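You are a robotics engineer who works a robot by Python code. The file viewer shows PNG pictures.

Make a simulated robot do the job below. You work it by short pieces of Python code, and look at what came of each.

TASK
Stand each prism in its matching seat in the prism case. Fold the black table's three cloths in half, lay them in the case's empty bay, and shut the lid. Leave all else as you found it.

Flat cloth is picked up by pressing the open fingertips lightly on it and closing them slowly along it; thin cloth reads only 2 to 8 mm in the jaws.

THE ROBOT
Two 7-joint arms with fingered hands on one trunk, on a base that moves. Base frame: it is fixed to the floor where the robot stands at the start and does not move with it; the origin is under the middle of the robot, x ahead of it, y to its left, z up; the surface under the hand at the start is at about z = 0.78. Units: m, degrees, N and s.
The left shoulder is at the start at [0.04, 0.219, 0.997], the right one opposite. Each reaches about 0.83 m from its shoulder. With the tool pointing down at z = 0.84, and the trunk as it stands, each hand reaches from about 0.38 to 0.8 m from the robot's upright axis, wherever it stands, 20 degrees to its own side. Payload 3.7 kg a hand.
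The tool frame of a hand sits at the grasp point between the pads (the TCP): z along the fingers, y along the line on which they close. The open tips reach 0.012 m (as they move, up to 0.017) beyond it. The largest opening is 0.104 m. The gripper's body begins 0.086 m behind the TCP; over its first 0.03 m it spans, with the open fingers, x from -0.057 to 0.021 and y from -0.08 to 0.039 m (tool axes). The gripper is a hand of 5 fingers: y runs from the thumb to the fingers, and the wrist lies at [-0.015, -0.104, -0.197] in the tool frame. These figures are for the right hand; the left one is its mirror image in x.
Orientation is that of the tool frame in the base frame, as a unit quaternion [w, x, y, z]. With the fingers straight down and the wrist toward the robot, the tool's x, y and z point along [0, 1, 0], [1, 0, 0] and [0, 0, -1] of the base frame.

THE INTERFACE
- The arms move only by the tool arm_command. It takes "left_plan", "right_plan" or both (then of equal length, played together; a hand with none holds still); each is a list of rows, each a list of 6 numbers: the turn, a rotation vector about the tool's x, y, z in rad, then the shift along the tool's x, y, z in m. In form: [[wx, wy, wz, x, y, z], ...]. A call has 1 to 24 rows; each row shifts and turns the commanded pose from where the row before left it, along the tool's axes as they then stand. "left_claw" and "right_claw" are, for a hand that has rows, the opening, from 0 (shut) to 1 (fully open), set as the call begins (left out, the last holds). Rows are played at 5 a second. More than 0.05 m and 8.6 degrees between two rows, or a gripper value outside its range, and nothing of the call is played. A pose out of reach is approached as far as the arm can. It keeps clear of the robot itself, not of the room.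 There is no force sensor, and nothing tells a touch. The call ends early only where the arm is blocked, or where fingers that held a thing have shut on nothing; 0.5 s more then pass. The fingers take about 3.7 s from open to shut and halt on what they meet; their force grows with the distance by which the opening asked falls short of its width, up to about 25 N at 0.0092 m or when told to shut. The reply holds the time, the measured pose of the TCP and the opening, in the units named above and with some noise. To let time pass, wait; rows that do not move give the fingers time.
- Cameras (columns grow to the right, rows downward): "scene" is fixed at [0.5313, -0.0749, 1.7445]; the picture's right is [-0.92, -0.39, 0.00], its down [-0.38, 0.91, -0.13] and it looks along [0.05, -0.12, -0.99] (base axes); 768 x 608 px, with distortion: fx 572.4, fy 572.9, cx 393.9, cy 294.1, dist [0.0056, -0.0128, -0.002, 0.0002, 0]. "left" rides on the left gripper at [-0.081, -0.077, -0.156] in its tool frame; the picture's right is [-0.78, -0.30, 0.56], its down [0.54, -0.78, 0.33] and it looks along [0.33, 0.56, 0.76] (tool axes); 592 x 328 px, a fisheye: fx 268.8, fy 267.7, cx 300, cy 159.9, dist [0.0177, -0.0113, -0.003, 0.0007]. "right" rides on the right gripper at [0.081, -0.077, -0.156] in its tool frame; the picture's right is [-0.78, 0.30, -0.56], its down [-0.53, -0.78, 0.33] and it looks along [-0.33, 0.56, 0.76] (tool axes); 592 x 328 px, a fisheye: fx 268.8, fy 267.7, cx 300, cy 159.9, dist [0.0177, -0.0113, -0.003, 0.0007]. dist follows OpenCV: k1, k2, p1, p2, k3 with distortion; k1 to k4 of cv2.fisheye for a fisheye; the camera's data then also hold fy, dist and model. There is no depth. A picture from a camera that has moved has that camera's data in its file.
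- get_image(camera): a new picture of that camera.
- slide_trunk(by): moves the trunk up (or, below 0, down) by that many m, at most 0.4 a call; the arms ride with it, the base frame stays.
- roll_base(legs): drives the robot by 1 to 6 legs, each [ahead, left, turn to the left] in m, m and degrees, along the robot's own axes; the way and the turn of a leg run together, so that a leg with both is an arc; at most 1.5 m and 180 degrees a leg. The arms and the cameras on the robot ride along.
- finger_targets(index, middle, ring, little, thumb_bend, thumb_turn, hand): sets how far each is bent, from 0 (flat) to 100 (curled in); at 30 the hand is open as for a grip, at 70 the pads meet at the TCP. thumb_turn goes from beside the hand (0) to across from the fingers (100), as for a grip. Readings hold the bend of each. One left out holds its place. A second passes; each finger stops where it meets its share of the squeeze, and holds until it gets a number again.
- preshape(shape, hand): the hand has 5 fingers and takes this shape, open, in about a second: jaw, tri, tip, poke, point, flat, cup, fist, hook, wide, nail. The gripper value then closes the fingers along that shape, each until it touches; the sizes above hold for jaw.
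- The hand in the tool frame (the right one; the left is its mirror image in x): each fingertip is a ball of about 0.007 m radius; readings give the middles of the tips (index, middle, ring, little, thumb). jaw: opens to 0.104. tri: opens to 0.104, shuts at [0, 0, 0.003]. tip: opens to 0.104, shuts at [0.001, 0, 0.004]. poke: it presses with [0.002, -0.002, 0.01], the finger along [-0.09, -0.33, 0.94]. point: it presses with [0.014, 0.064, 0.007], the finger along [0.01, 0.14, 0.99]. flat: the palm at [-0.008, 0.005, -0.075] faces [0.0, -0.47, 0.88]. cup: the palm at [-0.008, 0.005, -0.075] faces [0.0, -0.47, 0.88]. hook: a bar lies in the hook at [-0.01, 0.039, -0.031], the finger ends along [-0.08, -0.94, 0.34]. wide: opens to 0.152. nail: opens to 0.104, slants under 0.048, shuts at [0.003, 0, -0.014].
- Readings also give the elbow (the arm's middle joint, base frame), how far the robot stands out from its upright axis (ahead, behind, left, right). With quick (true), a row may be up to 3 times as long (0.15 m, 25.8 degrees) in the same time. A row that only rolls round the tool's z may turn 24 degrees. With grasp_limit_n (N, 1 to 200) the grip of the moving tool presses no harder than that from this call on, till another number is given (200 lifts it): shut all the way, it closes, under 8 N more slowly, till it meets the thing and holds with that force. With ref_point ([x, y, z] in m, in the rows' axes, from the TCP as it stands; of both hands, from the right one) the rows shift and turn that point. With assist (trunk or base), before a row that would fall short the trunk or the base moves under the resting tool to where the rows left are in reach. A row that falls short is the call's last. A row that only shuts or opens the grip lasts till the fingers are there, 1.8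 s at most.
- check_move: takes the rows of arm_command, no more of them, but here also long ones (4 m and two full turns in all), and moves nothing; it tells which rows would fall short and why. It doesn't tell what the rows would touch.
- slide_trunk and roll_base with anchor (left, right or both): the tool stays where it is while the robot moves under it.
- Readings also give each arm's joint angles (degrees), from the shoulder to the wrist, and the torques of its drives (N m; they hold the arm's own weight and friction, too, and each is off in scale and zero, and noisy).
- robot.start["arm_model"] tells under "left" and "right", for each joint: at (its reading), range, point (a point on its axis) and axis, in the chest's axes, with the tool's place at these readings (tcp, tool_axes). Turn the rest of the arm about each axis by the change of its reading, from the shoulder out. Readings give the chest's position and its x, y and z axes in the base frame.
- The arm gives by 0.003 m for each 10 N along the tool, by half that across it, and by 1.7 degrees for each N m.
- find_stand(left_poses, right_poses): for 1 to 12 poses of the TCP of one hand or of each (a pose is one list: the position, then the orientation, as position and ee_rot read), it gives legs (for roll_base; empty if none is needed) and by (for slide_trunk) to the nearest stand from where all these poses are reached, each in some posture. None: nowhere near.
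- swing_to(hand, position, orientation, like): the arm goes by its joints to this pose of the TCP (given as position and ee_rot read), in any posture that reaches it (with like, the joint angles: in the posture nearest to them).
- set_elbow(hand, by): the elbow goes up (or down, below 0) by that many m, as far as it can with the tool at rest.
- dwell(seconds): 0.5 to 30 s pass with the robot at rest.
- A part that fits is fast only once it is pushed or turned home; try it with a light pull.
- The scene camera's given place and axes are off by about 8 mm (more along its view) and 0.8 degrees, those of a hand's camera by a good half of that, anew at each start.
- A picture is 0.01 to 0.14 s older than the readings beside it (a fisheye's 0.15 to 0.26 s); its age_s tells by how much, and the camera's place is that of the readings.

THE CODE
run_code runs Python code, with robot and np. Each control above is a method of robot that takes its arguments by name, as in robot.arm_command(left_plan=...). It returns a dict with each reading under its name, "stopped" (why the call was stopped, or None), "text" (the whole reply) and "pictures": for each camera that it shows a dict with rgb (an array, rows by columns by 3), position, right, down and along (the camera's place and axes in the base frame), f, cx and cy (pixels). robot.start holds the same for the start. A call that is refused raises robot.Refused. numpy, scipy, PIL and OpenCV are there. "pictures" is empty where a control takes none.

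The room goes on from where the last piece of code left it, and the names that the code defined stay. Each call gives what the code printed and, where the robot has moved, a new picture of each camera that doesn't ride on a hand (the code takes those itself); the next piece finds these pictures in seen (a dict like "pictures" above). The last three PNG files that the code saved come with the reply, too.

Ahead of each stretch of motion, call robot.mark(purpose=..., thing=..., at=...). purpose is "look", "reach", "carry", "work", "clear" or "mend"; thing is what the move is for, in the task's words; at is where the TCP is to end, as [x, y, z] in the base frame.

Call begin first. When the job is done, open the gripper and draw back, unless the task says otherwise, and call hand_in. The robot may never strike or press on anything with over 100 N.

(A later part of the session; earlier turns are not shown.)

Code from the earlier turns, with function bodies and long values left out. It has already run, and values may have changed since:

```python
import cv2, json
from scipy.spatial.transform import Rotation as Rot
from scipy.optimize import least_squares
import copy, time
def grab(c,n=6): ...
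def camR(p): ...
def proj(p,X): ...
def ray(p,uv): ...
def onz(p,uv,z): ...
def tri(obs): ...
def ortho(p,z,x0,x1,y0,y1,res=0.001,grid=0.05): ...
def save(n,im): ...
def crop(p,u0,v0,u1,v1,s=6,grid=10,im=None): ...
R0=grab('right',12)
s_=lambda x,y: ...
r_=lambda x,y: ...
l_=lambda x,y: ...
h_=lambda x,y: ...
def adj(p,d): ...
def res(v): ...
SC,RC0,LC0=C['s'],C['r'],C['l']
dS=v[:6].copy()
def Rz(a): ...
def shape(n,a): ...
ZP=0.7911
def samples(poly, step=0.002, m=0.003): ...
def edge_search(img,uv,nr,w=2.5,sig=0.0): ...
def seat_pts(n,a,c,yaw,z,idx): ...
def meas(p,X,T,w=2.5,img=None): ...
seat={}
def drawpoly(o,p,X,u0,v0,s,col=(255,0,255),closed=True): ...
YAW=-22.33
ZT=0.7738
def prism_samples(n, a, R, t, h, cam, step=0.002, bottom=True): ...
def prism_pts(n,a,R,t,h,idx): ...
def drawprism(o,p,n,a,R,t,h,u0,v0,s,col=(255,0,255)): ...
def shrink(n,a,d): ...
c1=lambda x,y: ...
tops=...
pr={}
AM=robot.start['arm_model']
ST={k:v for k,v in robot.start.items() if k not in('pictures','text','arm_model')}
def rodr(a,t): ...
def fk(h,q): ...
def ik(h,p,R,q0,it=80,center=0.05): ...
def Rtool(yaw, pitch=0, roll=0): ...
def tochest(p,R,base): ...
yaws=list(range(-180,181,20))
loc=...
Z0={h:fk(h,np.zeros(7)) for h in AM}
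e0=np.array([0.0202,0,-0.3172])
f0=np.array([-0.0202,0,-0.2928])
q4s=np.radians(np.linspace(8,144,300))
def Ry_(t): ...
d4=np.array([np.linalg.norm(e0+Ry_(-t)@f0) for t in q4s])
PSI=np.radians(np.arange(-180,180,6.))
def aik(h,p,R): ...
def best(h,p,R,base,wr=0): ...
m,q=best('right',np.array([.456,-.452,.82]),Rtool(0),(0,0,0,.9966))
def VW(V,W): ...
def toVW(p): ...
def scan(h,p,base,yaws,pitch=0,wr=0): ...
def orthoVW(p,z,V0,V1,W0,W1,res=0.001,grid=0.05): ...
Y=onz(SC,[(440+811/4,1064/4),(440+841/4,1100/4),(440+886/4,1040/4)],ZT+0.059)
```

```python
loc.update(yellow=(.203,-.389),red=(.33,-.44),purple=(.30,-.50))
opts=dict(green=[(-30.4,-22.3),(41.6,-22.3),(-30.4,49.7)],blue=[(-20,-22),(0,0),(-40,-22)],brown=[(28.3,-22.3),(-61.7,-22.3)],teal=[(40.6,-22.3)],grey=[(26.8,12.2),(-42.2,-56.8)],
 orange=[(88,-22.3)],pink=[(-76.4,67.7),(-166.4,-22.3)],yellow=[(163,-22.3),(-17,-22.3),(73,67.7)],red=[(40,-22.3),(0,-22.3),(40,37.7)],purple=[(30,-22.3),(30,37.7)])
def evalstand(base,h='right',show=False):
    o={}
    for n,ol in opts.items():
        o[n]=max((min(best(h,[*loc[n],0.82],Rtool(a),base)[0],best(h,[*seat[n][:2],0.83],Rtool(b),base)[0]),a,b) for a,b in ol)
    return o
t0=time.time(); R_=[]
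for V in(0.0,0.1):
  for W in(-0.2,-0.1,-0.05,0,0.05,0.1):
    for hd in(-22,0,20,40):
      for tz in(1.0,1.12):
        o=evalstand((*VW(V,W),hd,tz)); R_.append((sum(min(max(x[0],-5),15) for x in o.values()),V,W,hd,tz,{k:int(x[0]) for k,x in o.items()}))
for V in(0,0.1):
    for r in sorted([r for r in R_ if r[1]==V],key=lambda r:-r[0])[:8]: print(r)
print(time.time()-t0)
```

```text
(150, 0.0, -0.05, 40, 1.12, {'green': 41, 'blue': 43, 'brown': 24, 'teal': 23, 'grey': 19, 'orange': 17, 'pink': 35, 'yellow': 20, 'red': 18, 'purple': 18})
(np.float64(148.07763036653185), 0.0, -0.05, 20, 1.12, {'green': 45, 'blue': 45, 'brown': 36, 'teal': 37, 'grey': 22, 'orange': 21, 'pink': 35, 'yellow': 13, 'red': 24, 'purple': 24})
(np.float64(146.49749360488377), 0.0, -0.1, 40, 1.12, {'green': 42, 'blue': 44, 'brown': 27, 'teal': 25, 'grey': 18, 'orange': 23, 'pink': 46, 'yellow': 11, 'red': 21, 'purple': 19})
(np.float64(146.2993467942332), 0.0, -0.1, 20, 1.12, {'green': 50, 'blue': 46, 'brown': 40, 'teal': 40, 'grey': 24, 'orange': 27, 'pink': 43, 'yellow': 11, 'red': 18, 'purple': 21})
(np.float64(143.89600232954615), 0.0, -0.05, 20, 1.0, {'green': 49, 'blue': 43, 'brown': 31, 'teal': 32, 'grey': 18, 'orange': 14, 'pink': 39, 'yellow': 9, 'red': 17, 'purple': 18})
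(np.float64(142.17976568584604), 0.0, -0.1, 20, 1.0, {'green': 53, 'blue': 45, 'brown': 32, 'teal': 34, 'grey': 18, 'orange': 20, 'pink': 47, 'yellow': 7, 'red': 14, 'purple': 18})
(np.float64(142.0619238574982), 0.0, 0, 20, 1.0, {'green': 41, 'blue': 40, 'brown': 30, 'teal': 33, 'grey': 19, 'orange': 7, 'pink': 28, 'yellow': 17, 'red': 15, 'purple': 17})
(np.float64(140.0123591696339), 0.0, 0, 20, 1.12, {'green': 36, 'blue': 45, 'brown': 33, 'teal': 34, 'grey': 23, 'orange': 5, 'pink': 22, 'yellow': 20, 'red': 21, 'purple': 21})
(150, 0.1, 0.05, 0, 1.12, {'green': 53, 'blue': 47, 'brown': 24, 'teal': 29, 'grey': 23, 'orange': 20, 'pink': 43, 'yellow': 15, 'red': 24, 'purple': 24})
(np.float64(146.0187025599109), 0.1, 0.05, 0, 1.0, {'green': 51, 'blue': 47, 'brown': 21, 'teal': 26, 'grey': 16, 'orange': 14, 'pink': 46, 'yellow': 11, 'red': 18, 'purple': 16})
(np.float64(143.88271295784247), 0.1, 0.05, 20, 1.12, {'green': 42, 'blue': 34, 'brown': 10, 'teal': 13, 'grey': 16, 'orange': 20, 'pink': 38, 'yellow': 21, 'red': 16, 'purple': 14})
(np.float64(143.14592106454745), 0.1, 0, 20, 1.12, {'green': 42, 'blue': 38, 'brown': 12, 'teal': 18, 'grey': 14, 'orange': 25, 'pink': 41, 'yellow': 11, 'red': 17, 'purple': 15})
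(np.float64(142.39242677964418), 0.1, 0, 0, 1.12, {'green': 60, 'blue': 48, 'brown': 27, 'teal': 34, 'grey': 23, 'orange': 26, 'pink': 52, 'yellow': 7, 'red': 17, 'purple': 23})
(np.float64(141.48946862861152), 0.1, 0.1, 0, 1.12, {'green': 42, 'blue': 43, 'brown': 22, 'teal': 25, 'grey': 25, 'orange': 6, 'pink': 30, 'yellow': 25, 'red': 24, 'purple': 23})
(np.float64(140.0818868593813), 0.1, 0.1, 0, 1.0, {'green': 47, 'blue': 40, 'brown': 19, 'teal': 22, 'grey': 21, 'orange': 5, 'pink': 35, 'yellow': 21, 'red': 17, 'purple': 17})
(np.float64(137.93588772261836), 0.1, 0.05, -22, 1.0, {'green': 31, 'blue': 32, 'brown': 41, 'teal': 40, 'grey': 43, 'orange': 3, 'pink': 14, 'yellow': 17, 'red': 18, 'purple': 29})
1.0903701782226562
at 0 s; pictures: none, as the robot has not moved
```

```python
for hd,W,tz in[(28,-0.05,1.12),(28,-0.03,1.16)]:
  base=(*VW(-0.005,W),hd,tz); print(base)
  for n,ol in opts.items():
    for a,b in ol:
        m1,q1=best('right',[*loc[n],0.82],Rtool(a),base); m2,q2=best('right',[*seat[n][:2],0.83],Rtool(b),base)
        print(n,a,b,int(m1),int(m2),None if q1 is None else np.round(q1),None if q2 is None else np.round(q2))
r=robot.check_move(right_plan=[[0,0,0.5,0.1,0,0]]); print(r)
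r=robot.check_move(right_plan=[[0,0,1.0,0,0.6,0]]); print(r)
```

```text
(np.float64(-0.023622081852320915), np.float64(-0.04435084270859181), 28, 1.12)
green -30.4 -22.3 46 49 [-17.  59.  53.  61.  43. -64.   7.] [ 60.  81. -73.  95.  48. -64.  76.]
green 41.6 -22.3 -99 49 None [ 60.  81. -73.  95.  48. -64.  76.]
green -30.4 49.7 46 57 [-17.  59.  53.  61.  43. -64.   7.] [ 24.  77. -26.  72. 103. -56. -42.]
blue -20 -22 40 45 [ 129.   63.  107.   74.  -81.  -47. -104.] [ 81.  58. -93.  80.  50. -69.  83.]
blue 0 0 40 56 [ 130.   69.  106.   62.  -91.  -60. -111.] [ 71.  63. -79.  81.  52. -58.  56.]
blue -40 -22 41 45 [ 66.  44. 105.  81. -40. -71. -65.] [ 81.  58. -93.  80.  50. -69.  83.]
brown 28.3 -22.3 38 31 [-27.  54.  54.  80.  77. -74. -39.] [ 31.  85. -46. 112.  43. -72.  87.]
brown -61.7 -22.3 44 31 [ 26. 102. -58. 100.  55. -64. 110.] [ 31.  85. -46. 112.  43. -72.  87.]
teal 40.6 -22.3 28 37 [-32.  41.  64.  99.  78. -86. -46.] [ 75.  74. -90. 106.  44. -76.  92.]
grey 26.8 12.2 19 35 [-46.  19.  91. 103.  84. -94. -58.] [-26.  54.  39. 108.  55. -70.  10.]
grey -42.2 -56.8 15 33 [-49.   7.  82. 129.  42. -78.  21.] [-31. 111.  -2. 110.  59. -70. 127.]
orange 88 -22.3 20 46 [  89.  105. -121.   42.  143.  -94. -131.] [-19.  76.  14.  97.  45. -67.  62.]
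pink -76.4 67.7 35 59 [-30.  71.  43.  50.  38. -68.  60.] [ 58.  67. -62.  77. 101. -55. -40.]
pink -166.4 -22.3 -99 40 None [  90.   61. -107.   97.   49.  -75.   98.]
yellow 163 -22.3 12 47 [  60.    3.  101.  132.  -99. -101.   82.] [ 76.  70. -89.  89.  48. -68.  81.]
yellow -17 -22.3 -99 47 None [ 76.  70. -89.  89.  48. -68.  81.]
yellow 73 67.7 15 42 [  97.   47.  111.  129. -101.  -95.  142.] [ 66.  68. -73.  57. 118. -61. -63.]
red 40 -22.3 22 45 [-42.  21.  78. 118.  82. -93. -49.] [ 82.  45. -95.  66.  52. -70.  82.]
red 0 -22.3 10 45 [-53.  14.  72. 133.  61. -72.  -5.] [ 82.  45. -95.  66.  52. -70.  82.]
red 40 37.7 22 45 [-42.  21.  78. 118.  82. -93. -49.] [  85.   53. -101.   61.   98.  -38.   -4.]
purple 30 -22.3 21 39 [-44.  18.  86. 112.  83. -93. -52.] [  89.   48. -105.   84.   52.  -75.   98.]
purple 30 37.7 21 61 [-44.  18.  86. 112.  83. -93. -52.] [ 73.  60. -82.  83.  72. -46.  18.]
(np.float64(-0.016023270928969734), np.float64(-0.025850624532819964), 28, 1.16)
green -30.4 -22.3 38 50 [-27.  63.  45.  54.  57. -51.   8.] [ 58.  82. -78.  93.  45. -57.  80.]
green 41.6 -22.3 -99 50 None [ 58.  82. -78.  93.  45. -57.  80.]
green -30.4 49.7 38 53 [-27.  63.  45.  54.  57. -51.   8.] [ 20.  77. -28.  69. 109. -50. -49.]
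blue -20 -22 43 49 [-22.  44.  80.  66.  46. -71. -27.] [ 73.  60. -89.  80.  45. -66.  84.]
blue 0 0 37 61 [-27.  51.  80.  52.  63. -73. -51.] [ 69.  65. -86.  81.  51. -51.  60.]
blue -40 -22 44 49 [-20.  41.  76.  74.  31. -70.  -0.] [ 73.  60. -89.  80.  45. -66.  84.]
brown 28.3 -22.3 40 33 [-26.  52.  53.  75.  78. -71. -46.] [ 21.  86. -44. 110.  38. -65.  91.]
brown -61.7 -22.3 48 33 [ 46.  99. -81.  96.  50. -61. 110.] [ 21.  86. -44. 110.  38. -65.  91.]
teal 40.6 -22.3 31 38 [  -3.  115.  -74.   94. -132.  -36. -138.] [ 75.  75. -98. 105.  41. -69.  97.]
grey 26.8 12.2 21 38 [-44.  18.  89.  96.  82. -92. -65.] [-24.  46.  40. 105.  52. -69.   1.]
grey -42.2 -56.8 21 32 [-42.   4.  82. 122.  39. -75.  11.] [  2.  86. -25. 109.  43. -83. 115.]
orange 88 -22.3 10 49 [ -55.   80.   12.   25.  152.  -96. -142.] [  0.  94. -29.  94.  49. -45.  80.]
pink -76.4 67.7 25 61 [-40.  80.  18.  40.  66. -50.  67.] [ 47.  67. -54.  76. 101. -53. -45.]
pink -166.4 -22.3 -99 43 None [  81.   63. -103.   97.   44.  -72.  100.]
yellow 163 -22.3 17 51 [ 62.   7. 111. 126. -95. -92.  86.] [ 63.  71. -80.  88.  44. -64.  82.]
yellow -17 -22.3 -99 51 None [ 63.  71. -80.  88.  44. -64.  82.]
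yellow 73 67.7 22 39 [ 90.  52. 121. 122. -97. -93. 142.] [ 63.  68. -76.  54. 124. -57. -70.]
red 40 -22.3 23 48 [-41.  18.  76. 112.  79. -91. -58.] [ 76.  47. -93.  67.  48. -66.  84.]
red 0 -22.3 17 48 [-46.   9.  71. 127.  59. -72. -16.] [ 76.  47. -93.  67.  48. -66.  84.]
red 40 37.7 23 45 [-41.  18.  76. 112.  79. -91. -58.] [ 78.  55. -98.  60.  97. -35.  -7.]
purple 30 -22.3 23 42 [-43.  16.  84. 105.  80. -91. -60.] [  83.   50. -104.   85.   48.  -72.  100.]
purple 30 37.7 23 61 [-43.  16.  84. 105.  80. -91. -60.] [ 64.  62. -77.  83.  69. -42.  16.]
{'stopped': None, 'text': 'every row is in reach\nright fingertips at the last pose, as now bent (base frame): [[0.472, -0.187, 1.116], [0.464, -0.202, 1.115], [0.456, -0.217, 1.119], [0.447, -0.229, 1.138], [0.366, -0.135, 1.118]]', 'every row is in reach': '', 'right fingertips at the last pose, as now bent (base frame)': [[0.472, -0.187, 1.116], [0.464, -0.202, 1.115], [0.456, -0.217, 1.119], [0.447, -0.229, 1.138], [0.366, -0.135, 1.118]], 'pictures': {}}
{'stopped': None, 'text': 'right hand would fall short: row 1 (row 1: joint 2 at its end (1 is at the shoulder); short by 0.436 m and 41.0 degrees; no clear posture reaches the last pose from here; it does with the base 0.45 m ahead and 0.0 to the left; with assist the robot looks for a place from which the rows are in reach)\nright fingertips at the last pose, as now bent (base frame): [[1.054, -0.312, 1.113], [1.04, -0.322, 1.112], [1.026, -0.331, 1.116], [1.012, -0.337, 1.135], [0.986, -0.216, 1.115]]', 'right hand would fall short': 'row 1 (row 1: joint 2 at its end (1 is at the shoulder); short by 0.436 m and 41.0 degrees; no clear posture reaches the last pose from here; it does with the base 0.45 m ahead and 0.0 to the left; with assist the robot looks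 for a place from which the rows are in reach)', 'right fingertips at the last pose, as now bent (base frame)': [[1.054, -0.312, 1.113], [1.04, -0.322, 1.112], [1.026, -0.331, 1.116], [1.012, -0.337, 1.135], [0.986, -0.216, 1.115]], 'pictures': {}}
at 0 s; pictures: scene
```

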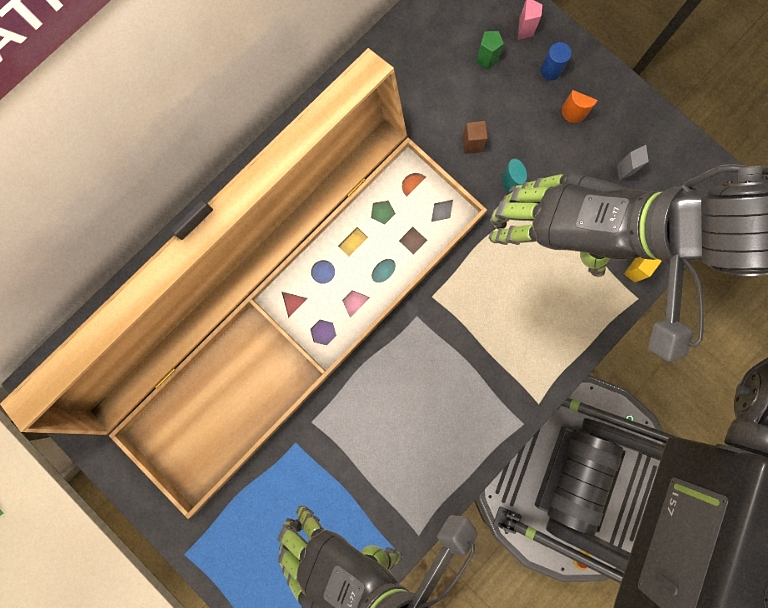

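```python
def upd(r):
    for k,v in r.items():
        if k not in('pictures','text'): ST[k]=v
    if r.get('stopped'): print('STOPPED',r['stopped'],r['text'][:600])
    return r
def q2R(q): return Rot.from_quat([q[1],q[2],q[3],q[0]]).as_matrix()
def R2q(R): x=Rot.from_matrix(R).as_quat(); return [x[3],x[0],x[1],x[2]]
def pose(h): return np.array(ST[h+'_position']),q2R(ST[h+'_ee_rot'])
def legto(x,y,hd):
    x0,y0,h0=ST['robot x, y, heading']; d=(Rz(-h0)@[x-x0,y-y0,0])[:2]; t=np.radians(hd-h0)
    if abs(t)>1e-4: d=np.linalg.solve(np.array([[np.sin(t),-(1-np.cos(t))],[1-np.cos(t),np.sin(t)]])/t,d)
    return [float(d[0]),float(d[1]),float(hd-h0)]
tx,ty=VW(-0.005,-0.04)
robot.mark(purpose='reach',thing='prisms',at=[0.4189,-0.2646,1.248])
r=upd(robot.slide_trunk(by=0.13))
robot.mark(purpose='reach',thing='prisms',at=[0.474,-0.072,1.248])
r=upd(robot.roll_base(legs=[legto(tx,ty,28)])); print(tx,ty); print(r['text'])
```

```text
-0.019822676390645323 -0.035100733620705885
time_s: 4.0
left_position: [0.3736, 0.3156, 1.1829]
left_ee_rot: [-0.002, 0.514, 0.858, 0.001]
left_opening: 0.1037
left_shape: jaw
left_bend: [30.0, 30.0, 30.0, 30.0, 30.0, 97.0]
left_fingertips: [[-0.0061, 0.0584, 0.003], [0.0107, 0.0586, 0.0035], [0.0277, 0.06, 0.0001], [0.0425, 0.0576, -0.0185], [0.0008, -0.0587, 0.0021]]
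left_joint angles: [114.5, 32.7, -75.1, 92.1, 79.5, -98.5, 57.2]
left_joint torques: [16.17, 0.2, 4.17, -1.75, -0.62, 0.47, -0.05]
left_elbow: [0.061, 0.4308, 1.2458]
right_position: [0.4747, -0.0733, 1.2476]
right_ee_rot: [-0.003, 0.517, 0.856, -0.003]
right_opening: 0.1037
right_shape: jaw
right_bend: [30.0, 30.0, 30.0, 30.0, 30.0, 97.0]
right_fingertips: [[0.0061, 0.0582, 0.0028], [-0.0111, 0.0592, 0.0045], [-0.0278, 0.0593, 0.0005], [-0.0433, 0.0566, -0.0193], [0.0, -0.0586, 0.0016]]
right_joint angles: [-4.9, 136.5, 38.0, 99.4, 121.6, -73.2, 35.5]
right_joint torques: [6.98, 5.77, 3.99, -4.39, -0.41, 0.57, 0.02]
right_elbow: [0.2479, -0.379, 1.3632]
trunk travel left (down, up): [-0.364, 0.108]
robot x, y, heading: [-0.0222, -0.0336, 27.9]
stands out: [0.59, 0.37, 0.44, 0.51]
chest position: [-0.018, -0.0355, 1.1262]
chest axes: [[0.8836, 0.4683, -0.0019], [-0.4683, 0.8836, 0.0007], [0.002, 0.0003, 1.0]]
at 4 s; pictures: scene
```

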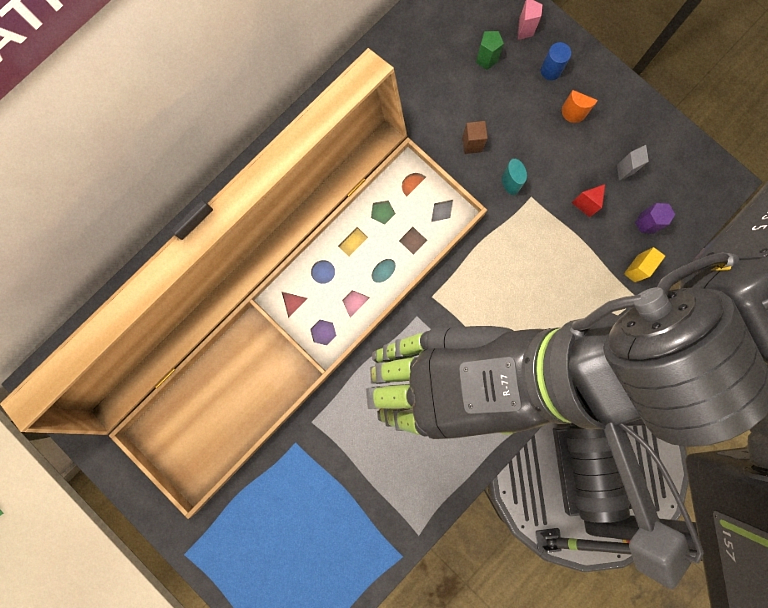

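```python
def snap(c,n=8):
    p=grab(c,n); p['ST']=copy.deepcopy(ST); return p
S1=snap('scene',12); R1=snap('right',10); L1=snap('left',10)
print(robot.get_image(camera='right')['taken'], R1['position'])
SC1=adj(S1,dS)
save('a.png',crop(SC1,490,130,700,300,5)); save('b.png',crop(R1,0,0,592,328,2,0)); save('c.png',crop(L1,0,0,592,328,2,0))
```

```text
[ 0.3689 -0.0365  1.4037]
at 4 s; pictures: a.png, b.png, c.png
```

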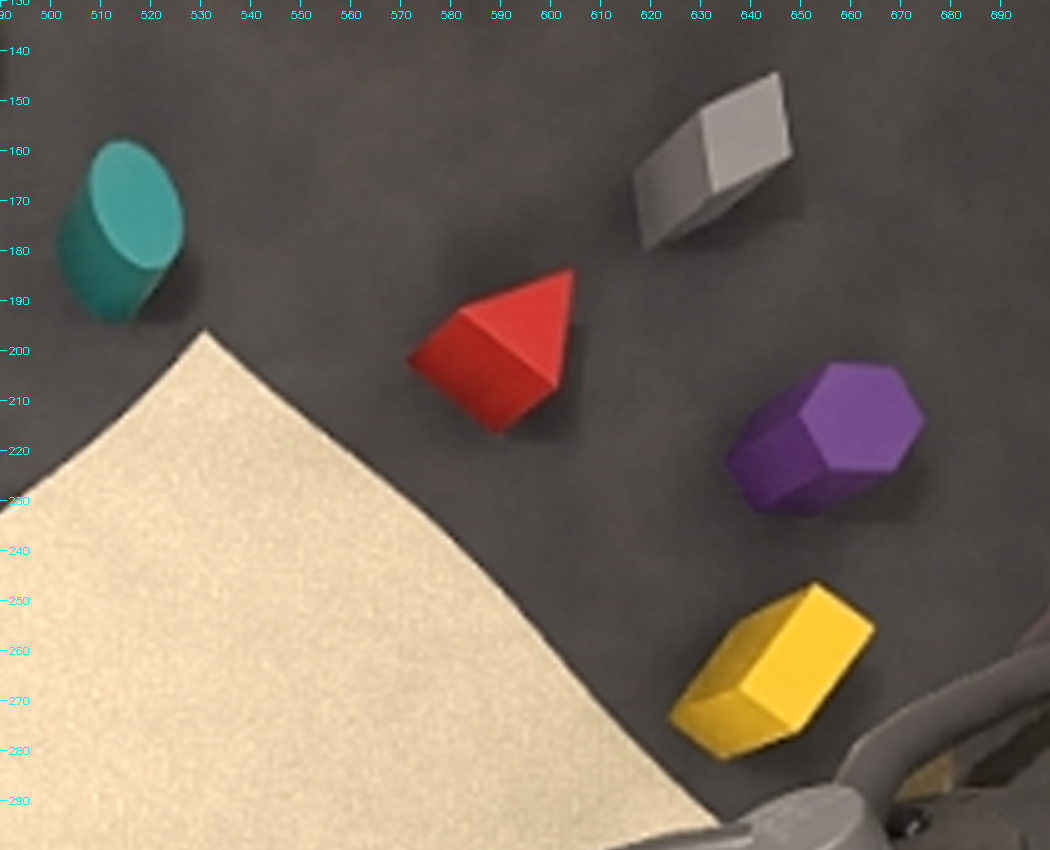

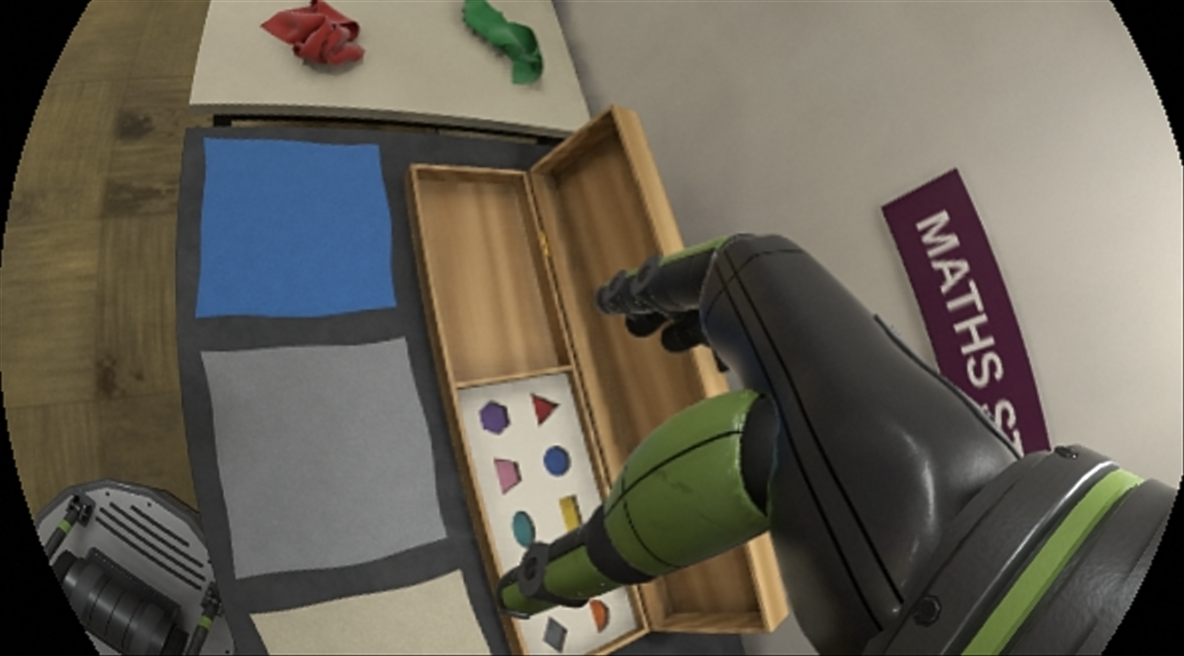

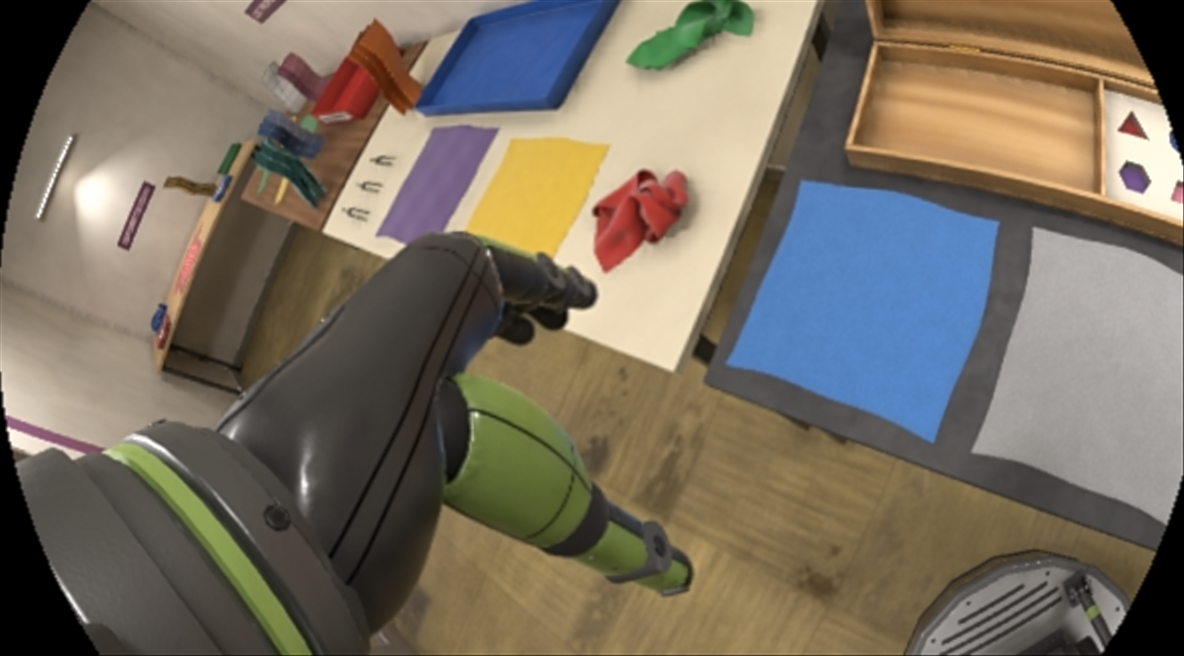

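```python
H=0.059
psz={n:shrink(n,seat[n][3:],0.0015) for n in seat}
c3=lambda x,y:(490+x/5,130+y/5)
tops.update(red=(c3(530,323),c3(573,269)),purple=(c3(861,418),c3(862,364)),yellow=(c3(806,658),c3(836,680)))
def fit_table_prism(p,n,x0,free_h=False,its=6,w0=2.5):
    x=np.r_[x0[:3],H]; yaw=x0[2]
    for it in range(its):
        g_=lambda x:(n,psz[n],Rz(x[2]),np.r_[x[:2],ZT],x[3])
        idx=prism_samples(*g_(x),p['position']); X,T=prism_pts(*g_(x),idx); m,nr,g,_=meas(p,X,T,w0 if it<3 else 1.2)
        f=lambda x:np.r_[((proj(p,prism_pts(*g_(x),idx)[0])-m)*nr).sum(1)*(g>6),(x[2]-yaw)*0.02,(x[3]-H)*(1 if free_h else 1e4)]
        x=least_squares(f,x,loss='cauchy',f_scale=0.3 if it>2 else 1,x_scale=[1e-3,1e-3,1,1e-3]).x
    return x,np.median(np.abs(f(x)))
o=crop(SC1,450,0,690,290,4)
for n,(a,b) in tops.items():
    A,B=onz(SC1,[a,b],ZT+H); yaw=np.degrees(np.arctan2(*(B-A)[[1,0]]))
    x,e=fit_table_prism(SC1,n,np.r_[A[:2],yaw],True); pr[n]=x; print(n,x,round(e,2),toVW(x)); drawprism(o,SC1,n,psz[n],Rz(x[2]),np.r_[x[:2],ZT],x[3],450,0,4)
save('a.png',o)
def camtool(h):
    s=1 if h=='right' else -1
    p,R=pose(h); return p,R
o=crop(R1,230,120,400,320,6); p,R=pose('right')
print('cam in tool',R.T@(R1['position']-p),R.T@camR(R1))
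for t in ST['right_fingertips']:
    X=p+R@t; uv=(proj(R1,X)-[230,120])*6; cv2.circle(o,tuple(np.round(uv).astype(int)),int(0.007/np.linalg.norm(X-R1['position'])*268.8*6),(255,0,255),1)
save('b.png',np.clip(255*(o/255.)**0.6,0,255).astype(np.uint8))
```

```text
green [  0.5754  -0.6519 114.004    0.0595] 0.08 [ 0.7799 -0.3844]
blue [  0.4596  -0.675  110.4523   0.0587] 0.15 [ 0.6816 -0.4497]
orange [ 0.3955 -0.6077 88.1571  0.0586] 0.1 [ 0.5967 -0.4118]
brown [  0.5431  -0.4922 117.9709   0.0595] 0.12 [ 0.6893 -0.2489]
teal [   0.4556   -0.4519 -138.7625    0.058 ] 0.11 [ 0.5931 -0.2449]
grey [ 0.2753 -0.5504 -7.6858  0.0577] 0.13 [ 0.4637 -0.4045]
pink [   0.5282   -0.732  -166.2523    0.059 ] 0.11 [ 0.7667 -0.4764]
red [   0.3213   -0.4623 -108.3991    0.0581] 0.08 [ 0.4728 -0.3056]
purple [  0.209   -0.4718 -72.2615   0.0586] 0.1 [ 0.3726 -0.357 ]
yellow [  0.2007  -0.3891 162.9152   0.0585] 0.13 [ 0.3334 -0.2837]
cam in tool [ 0.0821 -0.0778 -0.1553] [[-0.7778 -0.5338 -0.3316]
 [ 0.296  -0.7767  0.556 ]
 [-0.5544  0.3343  0.7621]]
at 4 s; pictures: a.png, b.png
```

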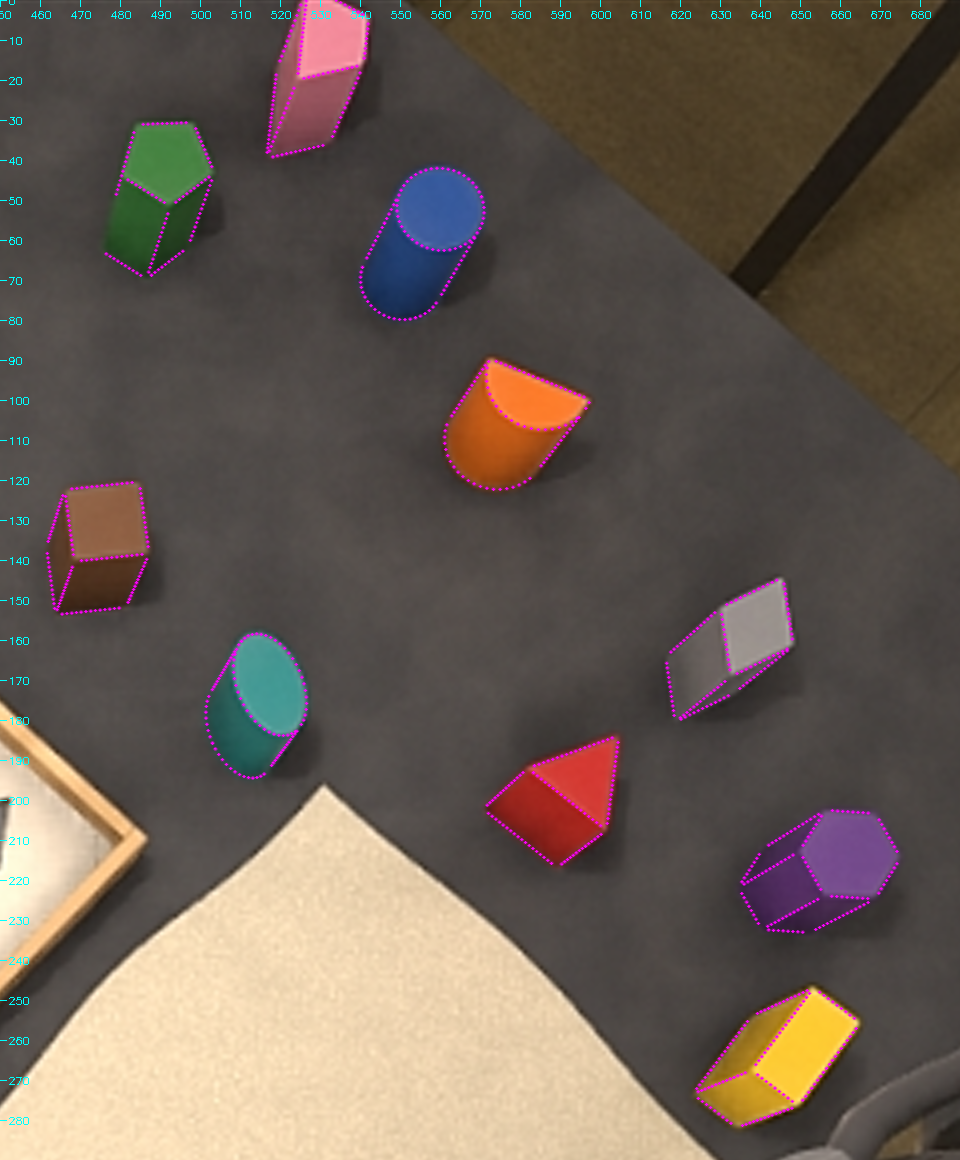

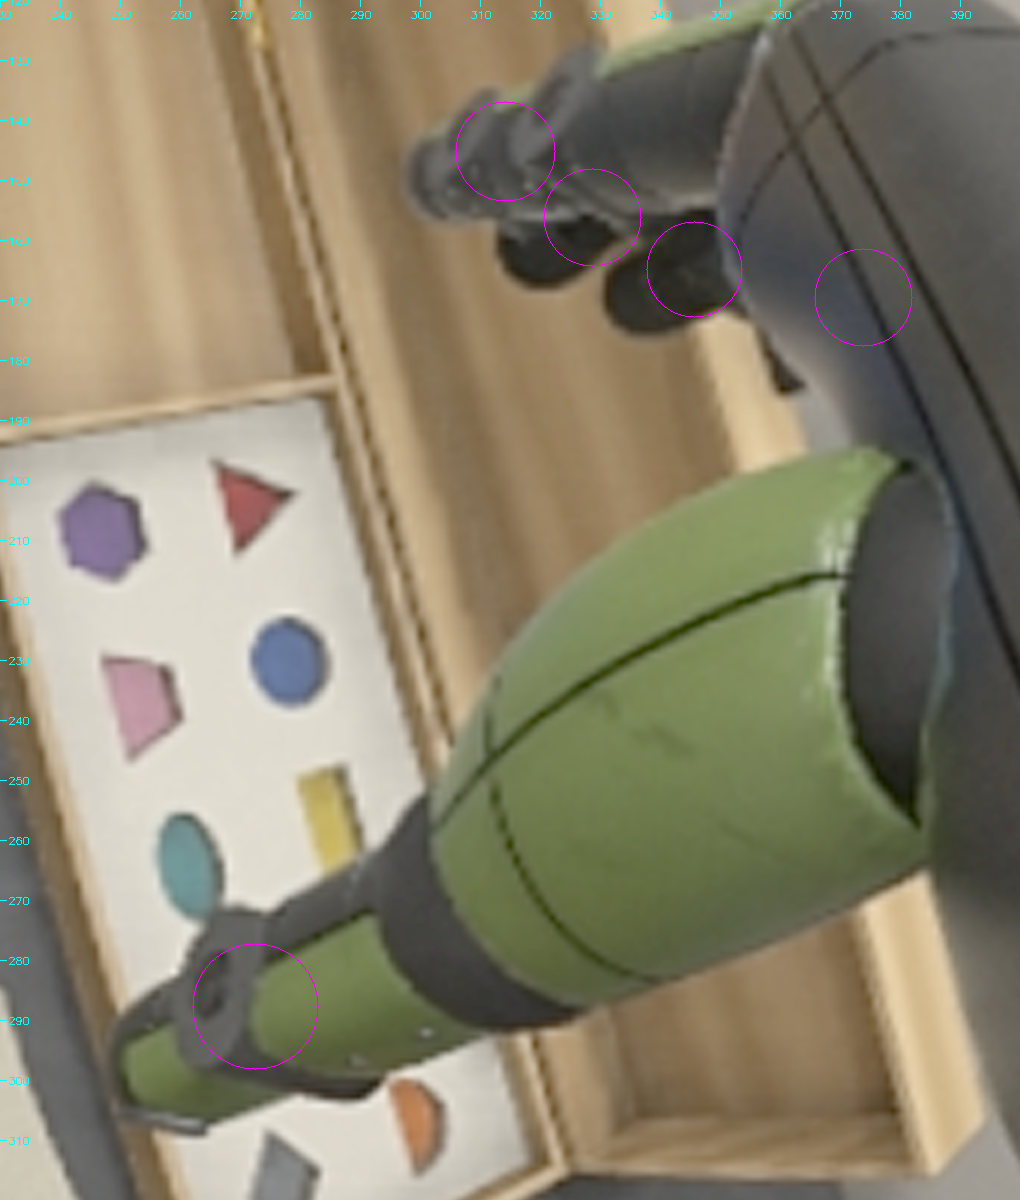

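```python
CMD={h:pose(h) for h in('left','right')}
def rounded(pts,rad,n=40):
    pts=[np.array(p,float) for p in pts]; pts=[p for i,p in enumerate(pts) if i==0 or np.linalg.norm(p-pts[i-1])>1e-6]
    if len(pts)==1: return np.repeat(pts[0][None],n,0)
    rad=[rad]*len(pts) if np.isscalar(rad) else list(rad)+[rad[-1]]*5
    out=[]; cur=pts[0]; t=np.linspace(0,1,n)[:,None]
    for i in range(1,len(pts)-1):
        a,b,c=pts[i-1],pts[i],pts[i+1]; la,lc=np.linalg.norm(b-a),np.linalg.norm(c-b)
        ra=min(rad[i-1],la*(1.0 if i==1 else 0.5)); rc=min(rad[i-1],lc*(1.0 if i==len(pts)-2 else 0.5))
        A=b+(a-b)/la*ra; B=b+(c-b)/lc*rc
        out+=[cur+(A-cur)*t,(1-t)**2*A+2*t*(1-t)*b+t*t*B]; cur=B
    out.append(cur+(pts[-1]-cur)*t); P=np.vstack(out)
    s=np.r_[0,np.cumsum(np.linalg.norm(np.diff(P,axis=0),axis=1))]; ss=np.linspace(0,s[-1],400)
    return np.stack([np.interp(ss,s,P[:,k]) for k in range(3)],1)
def yawof(R): return np.degrees(np.arctan2(R[0,0]*-1+R[1,1]*1,R[1,0]+R[0,1]))
def dense(h,pts,R1,rad=0.04,rot=(0.0,1.0),dyaw=None,start=None):
    p0,R0_=CMD[h] if start is None else start
    P=rounded([p0]+list(pts),rad); u=np.linspace(0,1,len(P)); f=np.clip((u-rot[0])/(rot[1]-rot[0]),0,1); f=0.7*f+0.3*f*f*(3-2*f)
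    if dyaw is None: dyaw=(yawof(R1)-yawof(R0_)+180)%360-180
    w=Rot.from_matrix((Rz(dyaw)@R0_).T@R1).as_rotvec()
    Rs=Rot.from_rotvec(np.outer(f*np.radians(dyaw),[0,0,1]))*Rot.from_matrix(R0_)*Rot.from_rotvec(np.outer(f,w))
    return P,Rs
def timed(paths,v=0.045,w=8.0,ramp=2.0,nmin=1):
    from scipy.spatial.transform import Slerp
    N=400; u=np.linspace(0,1,N); c=np.zeros(N-1); PP={}
    for h,(P,Rs) in paths.items():
        uu=np.linspace(0,1,len(P)); sl=Slerp(uu,Rs); P=np.stack([np.interp(u,uu,P[:,k]) for k in range(3)],1); Rs=sl(u); PP[h]=(P,sl)
        vv=v(u[1:]) if callable(v) else v
        c=np.maximum(c,np.maximum(np.linalg.norm(np.diff(P,axis=0),axis=1)/vv,np.degrees((Rs[:-1].inv()*Rs[1:]).magnitude())/w))
    s=np.r_[0,np.cumsum(c+1e-9)]; n=max(nmin,int(np.ceil(s[-1]+min(ramp,s[-1]))))
    k=np.arange(n)+0.5; sp=np.minimum(1,np.minimum(k,n-k)/max(ramp,1e-6))
    while sp.sum()<s[-1]: n+=1; k=np.arange(n)+0.5; sp=np.minimum(1,np.minimum(k,n-k)/max(ramp,1e-6))
    ui=np.clip(np.interp(np.cumsum(sp)/sp.sum()*s[-1],s,u),0,1)
    return {h:[(np.array([np.interp(x,u,P[:,k]) for k in range(3)]),sl(x).as_matrix()) for x in ui] for h,(P,sl) in PP.items()}
def torows(start,poses):
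    p,R=start; rows=[]
    for p1,R1 in poses: rows.append([float(x) for x in np.r_[Rot.from_matrix(R.T@R1).as_rotvec(),R.T@(p1-p)]]); p,R=p1,R1
    return rows
def chk(T):
    n=len(next(iter(T.values()))); k=int(np.ceil(n/24))
    kw={h+'_plan':torows(CMD[h],ps[::-1][::k][::-1]) for h,ps in T.items()}
    t=robot.check_move(**kw)['text'].split('\n'); return ' | '.join(x for x in t if 'fingertips' not in x)
def play(T,claw={},verbose=True,**kw):
    n=len(next(iter(T.values()))); k=int(np.ceil(n/24)); m=int(np.ceil(n/k))
    for i in range(0,n,m):
        a={h+'_plan':torows(CMD[h],ps[i:i+m]) for h,ps in T.items()}
        if i==0: a.update({h+'_claw':float(c) for h,c in claw.items()})
        r=upd(robot.arm_command(**a,**kw)); bad=False
        for h,ps in T.items():
            CMD[h]=ps[i:i+m][-1]; p,R=pose(h); dp=p-CMD[h][0]; dr=np.degrees(Rot.from_matrix(R@CMD[h][1].T).as_rotvec())
            if verbose: print(h,'rows',len(ps[i:i+m]),'at',p,'off mm',np.round(dp*1000,1),'deg',np.round(dr,1),'open',ST[h+'_opening'],'t',ST['time_s'])
            if np.linalg.norm(dp)>0.012: bad=True
        if r['stopped'] or bad: print(r['text']); raise RuntimeError('move fell short')
    return r
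def go(h,pts,R1=None,claw=None,rad=0.04,rot=(0,1),dyaw=None,v=0.045,w=8.0,ramp=2.0,nmin=1,check=True,dry=False,**kw):
    R1=CMD[h][1] if R1 is None else R1
    T=timed({h:dense(h,pts,R1,rad,rot,dyaw)},v,w,ramp,nmin)
    if check or dry:
        c=chk(T)
        if dry: print(len(T[h]),c); return T
        if 'every row is in reach' not in c: raise RuntimeError(c)
    return play(T,{} if claw is None else {h:claw},**kw)
def mark(purpose,thing,at): robot.mark(purpose=purpose,thing=thing,at=[round(float(x),4) for x in at])
print(yawof(Rtool(33)),yawof(CMD['right'][1]))
tgt=np.r_[pr['brown'][:2],ZT+H+0.045]
mark('reach','brown square prism',tgt)
go('right',[tgt+[0,0,0.12],tgt],Rtool(28),rad=0.12,dry=True)
r=upd(robot.preshape(shape='tri',hand='right')); print(ST['right_bend'],ST['right_fingertips'],ST['right_opening'])
go('right',[tgt+[0,0,0.12],tgt],Rtool(28),rad=0.12,claw=0.56)
print(ST['right_bend'],ST['right_fingertips'],ST['right_joint angles'],ST['right_elbow'],ST['chest position'])
S2=snap('scene',10); R2=snap('right',10)
save('a.png',crop(S2,400,40,640,260,4)); save('b.png',crop(R2,0,0,592,328,2,0))
```

```text
33.0 27.738401704491167
16 every row is in reach
[31.0, 30.0, 92.0, 93.0, 30.0, 97.0] [[0.0082, 0.0585, 0.0028], [-0.0089, 0.0591, 0.004], [-0.0245, -0.0082, -0.0513], [-0.0366, -0.0088, -0.0567], [0.0, -0.0586, 0.0016]] 0.1023
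right rows 16 at [ 0.542  -0.4914  0.8788] off mm [-1.1  0.8  1. ] deg [ 0.  -0.2 -0. ] open 0.0582 t 9.2
[48.0, 47.0, 95.0, 96.0, 48.0, 100.0] [[0.0097, 0.0358, 0.0043], [-0.0079, 0.036, 0.0037], [-0.0238, -0.0066, -0.055], [-0.0368, -0.0086, -0.0619], [-0.0001, -0.0369, 0.0031]] [-15.1, 52.3, 61.8, 83.2, 67.9, -90.4, -39.1] [0.2069, -0.4597, 0.951] [-0.0186, -0.0371, 1.1266]
at 9 s; pictures: scene, a.png, b.png
```

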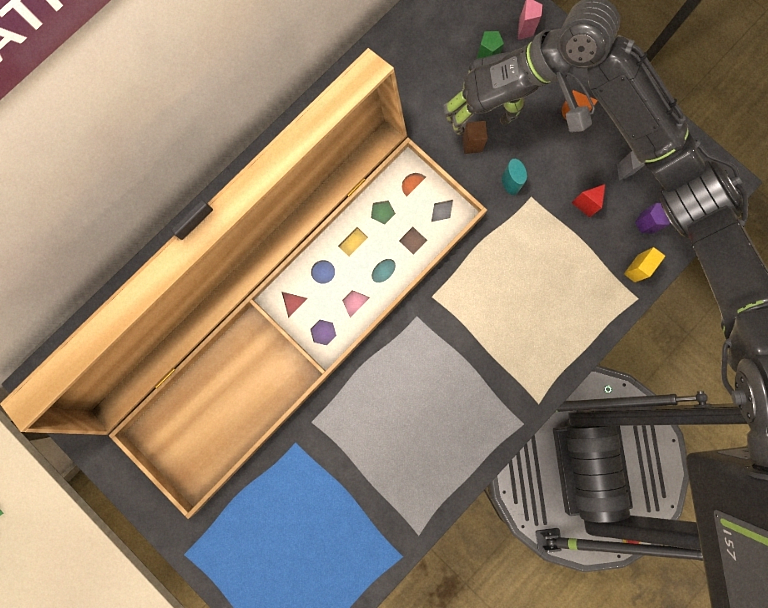

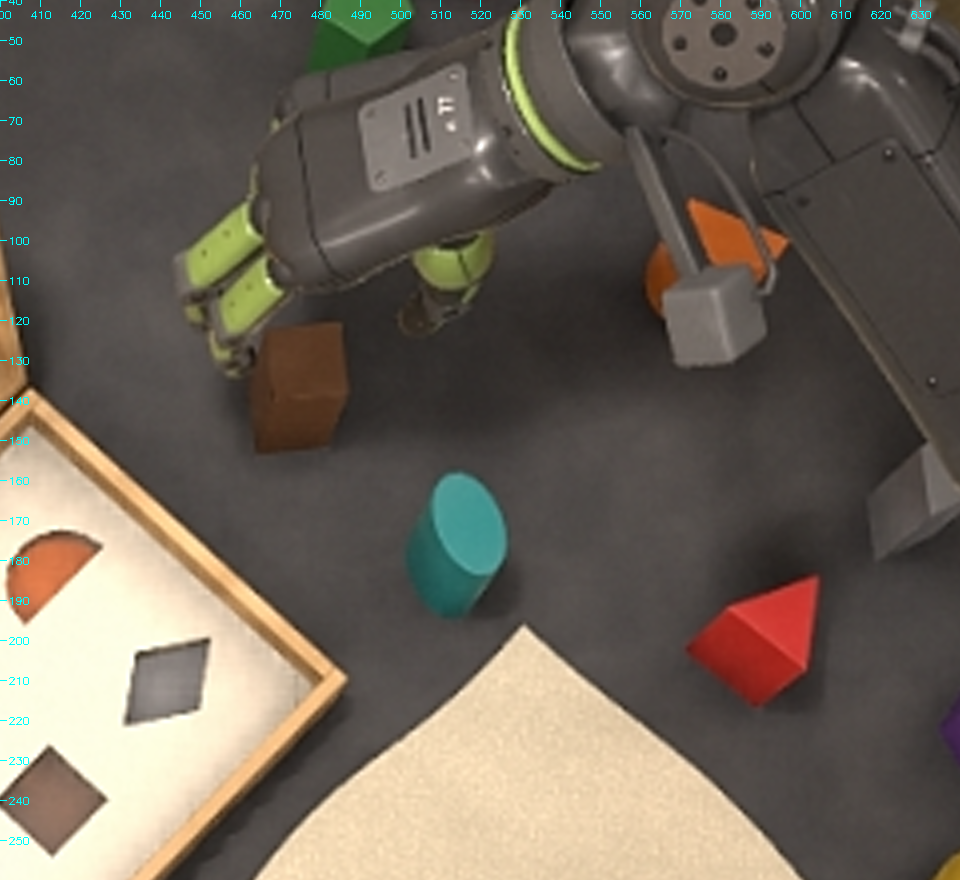

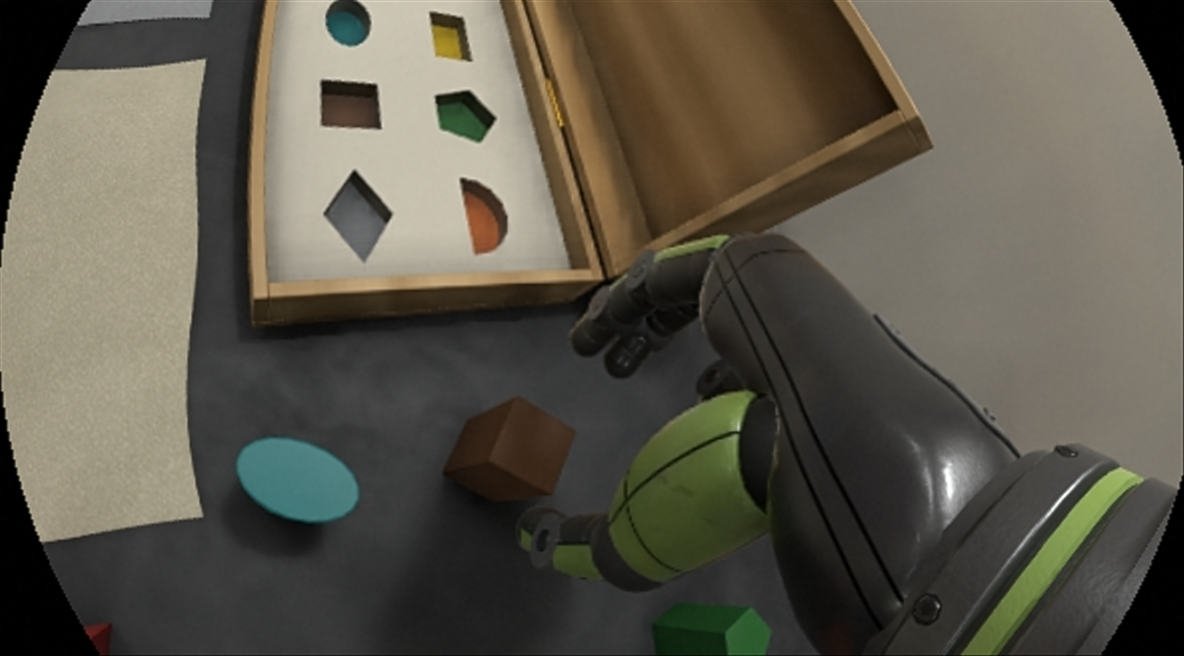

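```python
from scipy.ndimage import gaussian_filter
ORDER=[['purple','pink','teal','brown','grey'],['red','blue','yellow','green','orange']]
G={n:(i,j) for i,row in enumerate(ORDER) for j,n in enumerate(row)}
def gridpos(g,n): # g: x0,y0,yaw,pitch
    i,j=G[n]; return g[:2]+(Rz(g[2])@[i*g[3]+(g[4] if n=='orange' else 0),-j*g[3],0])[:2]
gs=least_squares(lambda g:np.concatenate([gridpos(g,n)-seat[n][:2] for n in seat])*1e3,[.6587,-.0882,-22.3,.0722,.001]); GR=gs.x; print(GR,np.abs(gs.fun).max())
SIDX={n:samples(shape(n,seat[n][3:])) for n in seat}
def plate_pts(names,g=None,z=None):
    g=GR if g is None else g; z=ZP if z is None else z
    o=[seat_pts(n,seat[n][3:],gridpos(g,n),g[2],z,SIDX[n]) for n in names]
    return np.vstack([a for a,b in o]),np.vstack([b for a,b in o])
def coarse(p,X,T,rng=14,img=None):
    img=p['f32'] if img is None else img
    uv=proj(p,X); t=proj(p,X+T*1e-4)-uv; t/=np.linalg.norm(t,axis=1,keepdims=True)+1e-12; nr=np.c_[t[:,1],-t[:,0]]
    Hh,Ww=img.shape[:2]; ok=(uv[:,0]>0)&(uv[:,0]<Ww)&(uv[:,1]>0)&(uv[:,1]<Hh); uv,nr=uv[ok],nr[ok]
    b=cv2.GaussianBlur(img,(0,0),1.2); gx=np.gradient(b,axis=1); gy=np.gradient(b,axis=0); bs=(-1,0,0)
    for du in range(-rng,rng+1):
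        for dv in range(-rng,rng+1):
            u=np.clip(np.round(uv[:,0]+du).astype(int),0,Ww-1); w=np.clip(np.round(uv[:,1]+dv).astype(int),0,Hh-1)
            sc=np.sqrt(np.linalg.norm(gx[w,u]*nr[:,:1]+gy[w,u]*nr[:,1:],axis=1)).sum()
            if sc>bs[0]: bs=(sc,du,dv)
    return np.array(bs[1:]),uv.mean(0)
def shiftcam(p,d,at):
    a,b=ray(p,[at+d,at]); w=np.cross(a,b); return adj(p,np.r_[0,0,0,w])
def world_pts(p,seats,prisms):
    X=[];T=[];kind=[]
    if seats: a,b=plate_pts(seats); X.append(a);T.append(b);kind+=[0]*len(a)
    for n in prisms:
        g_=(n,psz[n],Rz(pr[n][2]),np.r_[pr[n][:2],ZT],H); a,b=prism_pts(*g_,prism_samples(*g_,p['position'])); X.append(a);T.append(b);kind+=[1]*len(a)
    return np.vstack(X),np.vstack(T),np.array(kind)
def goodedge(g,prof,kind):
    lum=prof.mean(2); hi=np.maximum(lum[:,0],lum[:,-1]); lo=np.minimum(lum[:,0],lum[:,-1])
    return np.where(kind==0,(g>10)&(hi>70)&(hi>1.25*lo),g>3)
def locate(p,seats,prisms=(),rng=14,sp=0.01,sr=0.02,ws=(5,3,2,1.5,1.5)):
    p0=p; X,T,kind=world_pts(p,seats,prisms)
    if rng: p=shiftcam(p,*coarse(p,X,T,rng))
    x=np.r_[0,0,0,Rot.from_matrix(camR(p)@camR(p0).T).as_rotvec()]
    for w in ws:
        p=adj(p0,x); X,T,kind=world_pts(p,seats,prisms); m,nr,g,prof=meas(p,X,T,w); ok=goodedge(g,prof,kind)
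        f=lambda x:np.r_[((proj(adj(p0,x),X[ok])-m[ok])*nr[ok]).sum(1),x[:3]/sp*0.3,x[3:]/sr*0.3]
        x=least_squares(f,x,loss='cauchy',f_scale=w/4,x_scale=[1e-3]*3+[3e-3]*3).x
    p=adj(p0,x); e=((proj(p,X)-m)*nr).sum(1); inl=ok&(np.abs(e)<0.8)
    p['obs']=(X[inl],m[inl],nr[inl],kind[inl]); p['fit']=(int(inl.sum()),int(ok.sum()),round(float(e[inl].std()),2),round(float(e[inl&(kind==0)].mean()),2) if seats else 0)
    return p,x
def showfit(p,u0=0,v0=0,u1=592,v1=328,s=2,extra=None,gam=0.7):
    o=crop(p,u0,v0,u1,v1,s,0); o=np.clip(255*(o/255.)**gam,0,255).astype(np.uint8)
    if 'obs' in p:
        for q in (proj(p,p['obs'][0])-[u0,v0])*s: cv2.circle(o,tuple(np.round(q*16).astype(int)),12,(255,0,255),-1,cv2.LINE_AA,4)
    return o
ALL=list(seat)
R2c,x=locate(R2,['teal','brown','grey','yellow','green','orange'],['brown','teal','green']); print(x,R2c['fit'])
R1c,x=locate(R1,ALL); print(x,R1c['fit'])
R0c,x=locate(R0,ALL,['blue','orange']); print(x,R0c['fit'])
save('a.png',showfit(R2c))
save('b.png',crop(R2,245,130,375,300,7,im=np.clip(255*(R2['f32']/255.)**0.5,0,255).astype(np.uint8)))
save('c.png',crop(S2,435,85,535,160,11,im=np.clip(255*(S2['f32']/255.)**0.6,0,255).astype(np.uint8)))
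```

```text
[  0.6586  -0.0882 -22.3207   0.0722   0.0012] 0.0986177687891665
[ 0.005   0.0015 -0.0059 -0.0158 -0.0115  0.0047] (521, 572, 0.28, -0.02)
[-0.0021  0.0095 -0.0051 -0.0161 -0.0163  0.0055] (411, 420, 0.15, -0.05)
[ 0.0031  0.0014 -0.0014 -0.0129 -0.0026  0.0069] (727, 729, 0.17, -0.07)
at 9 s; pictures: a.png, b.png, c.png
```

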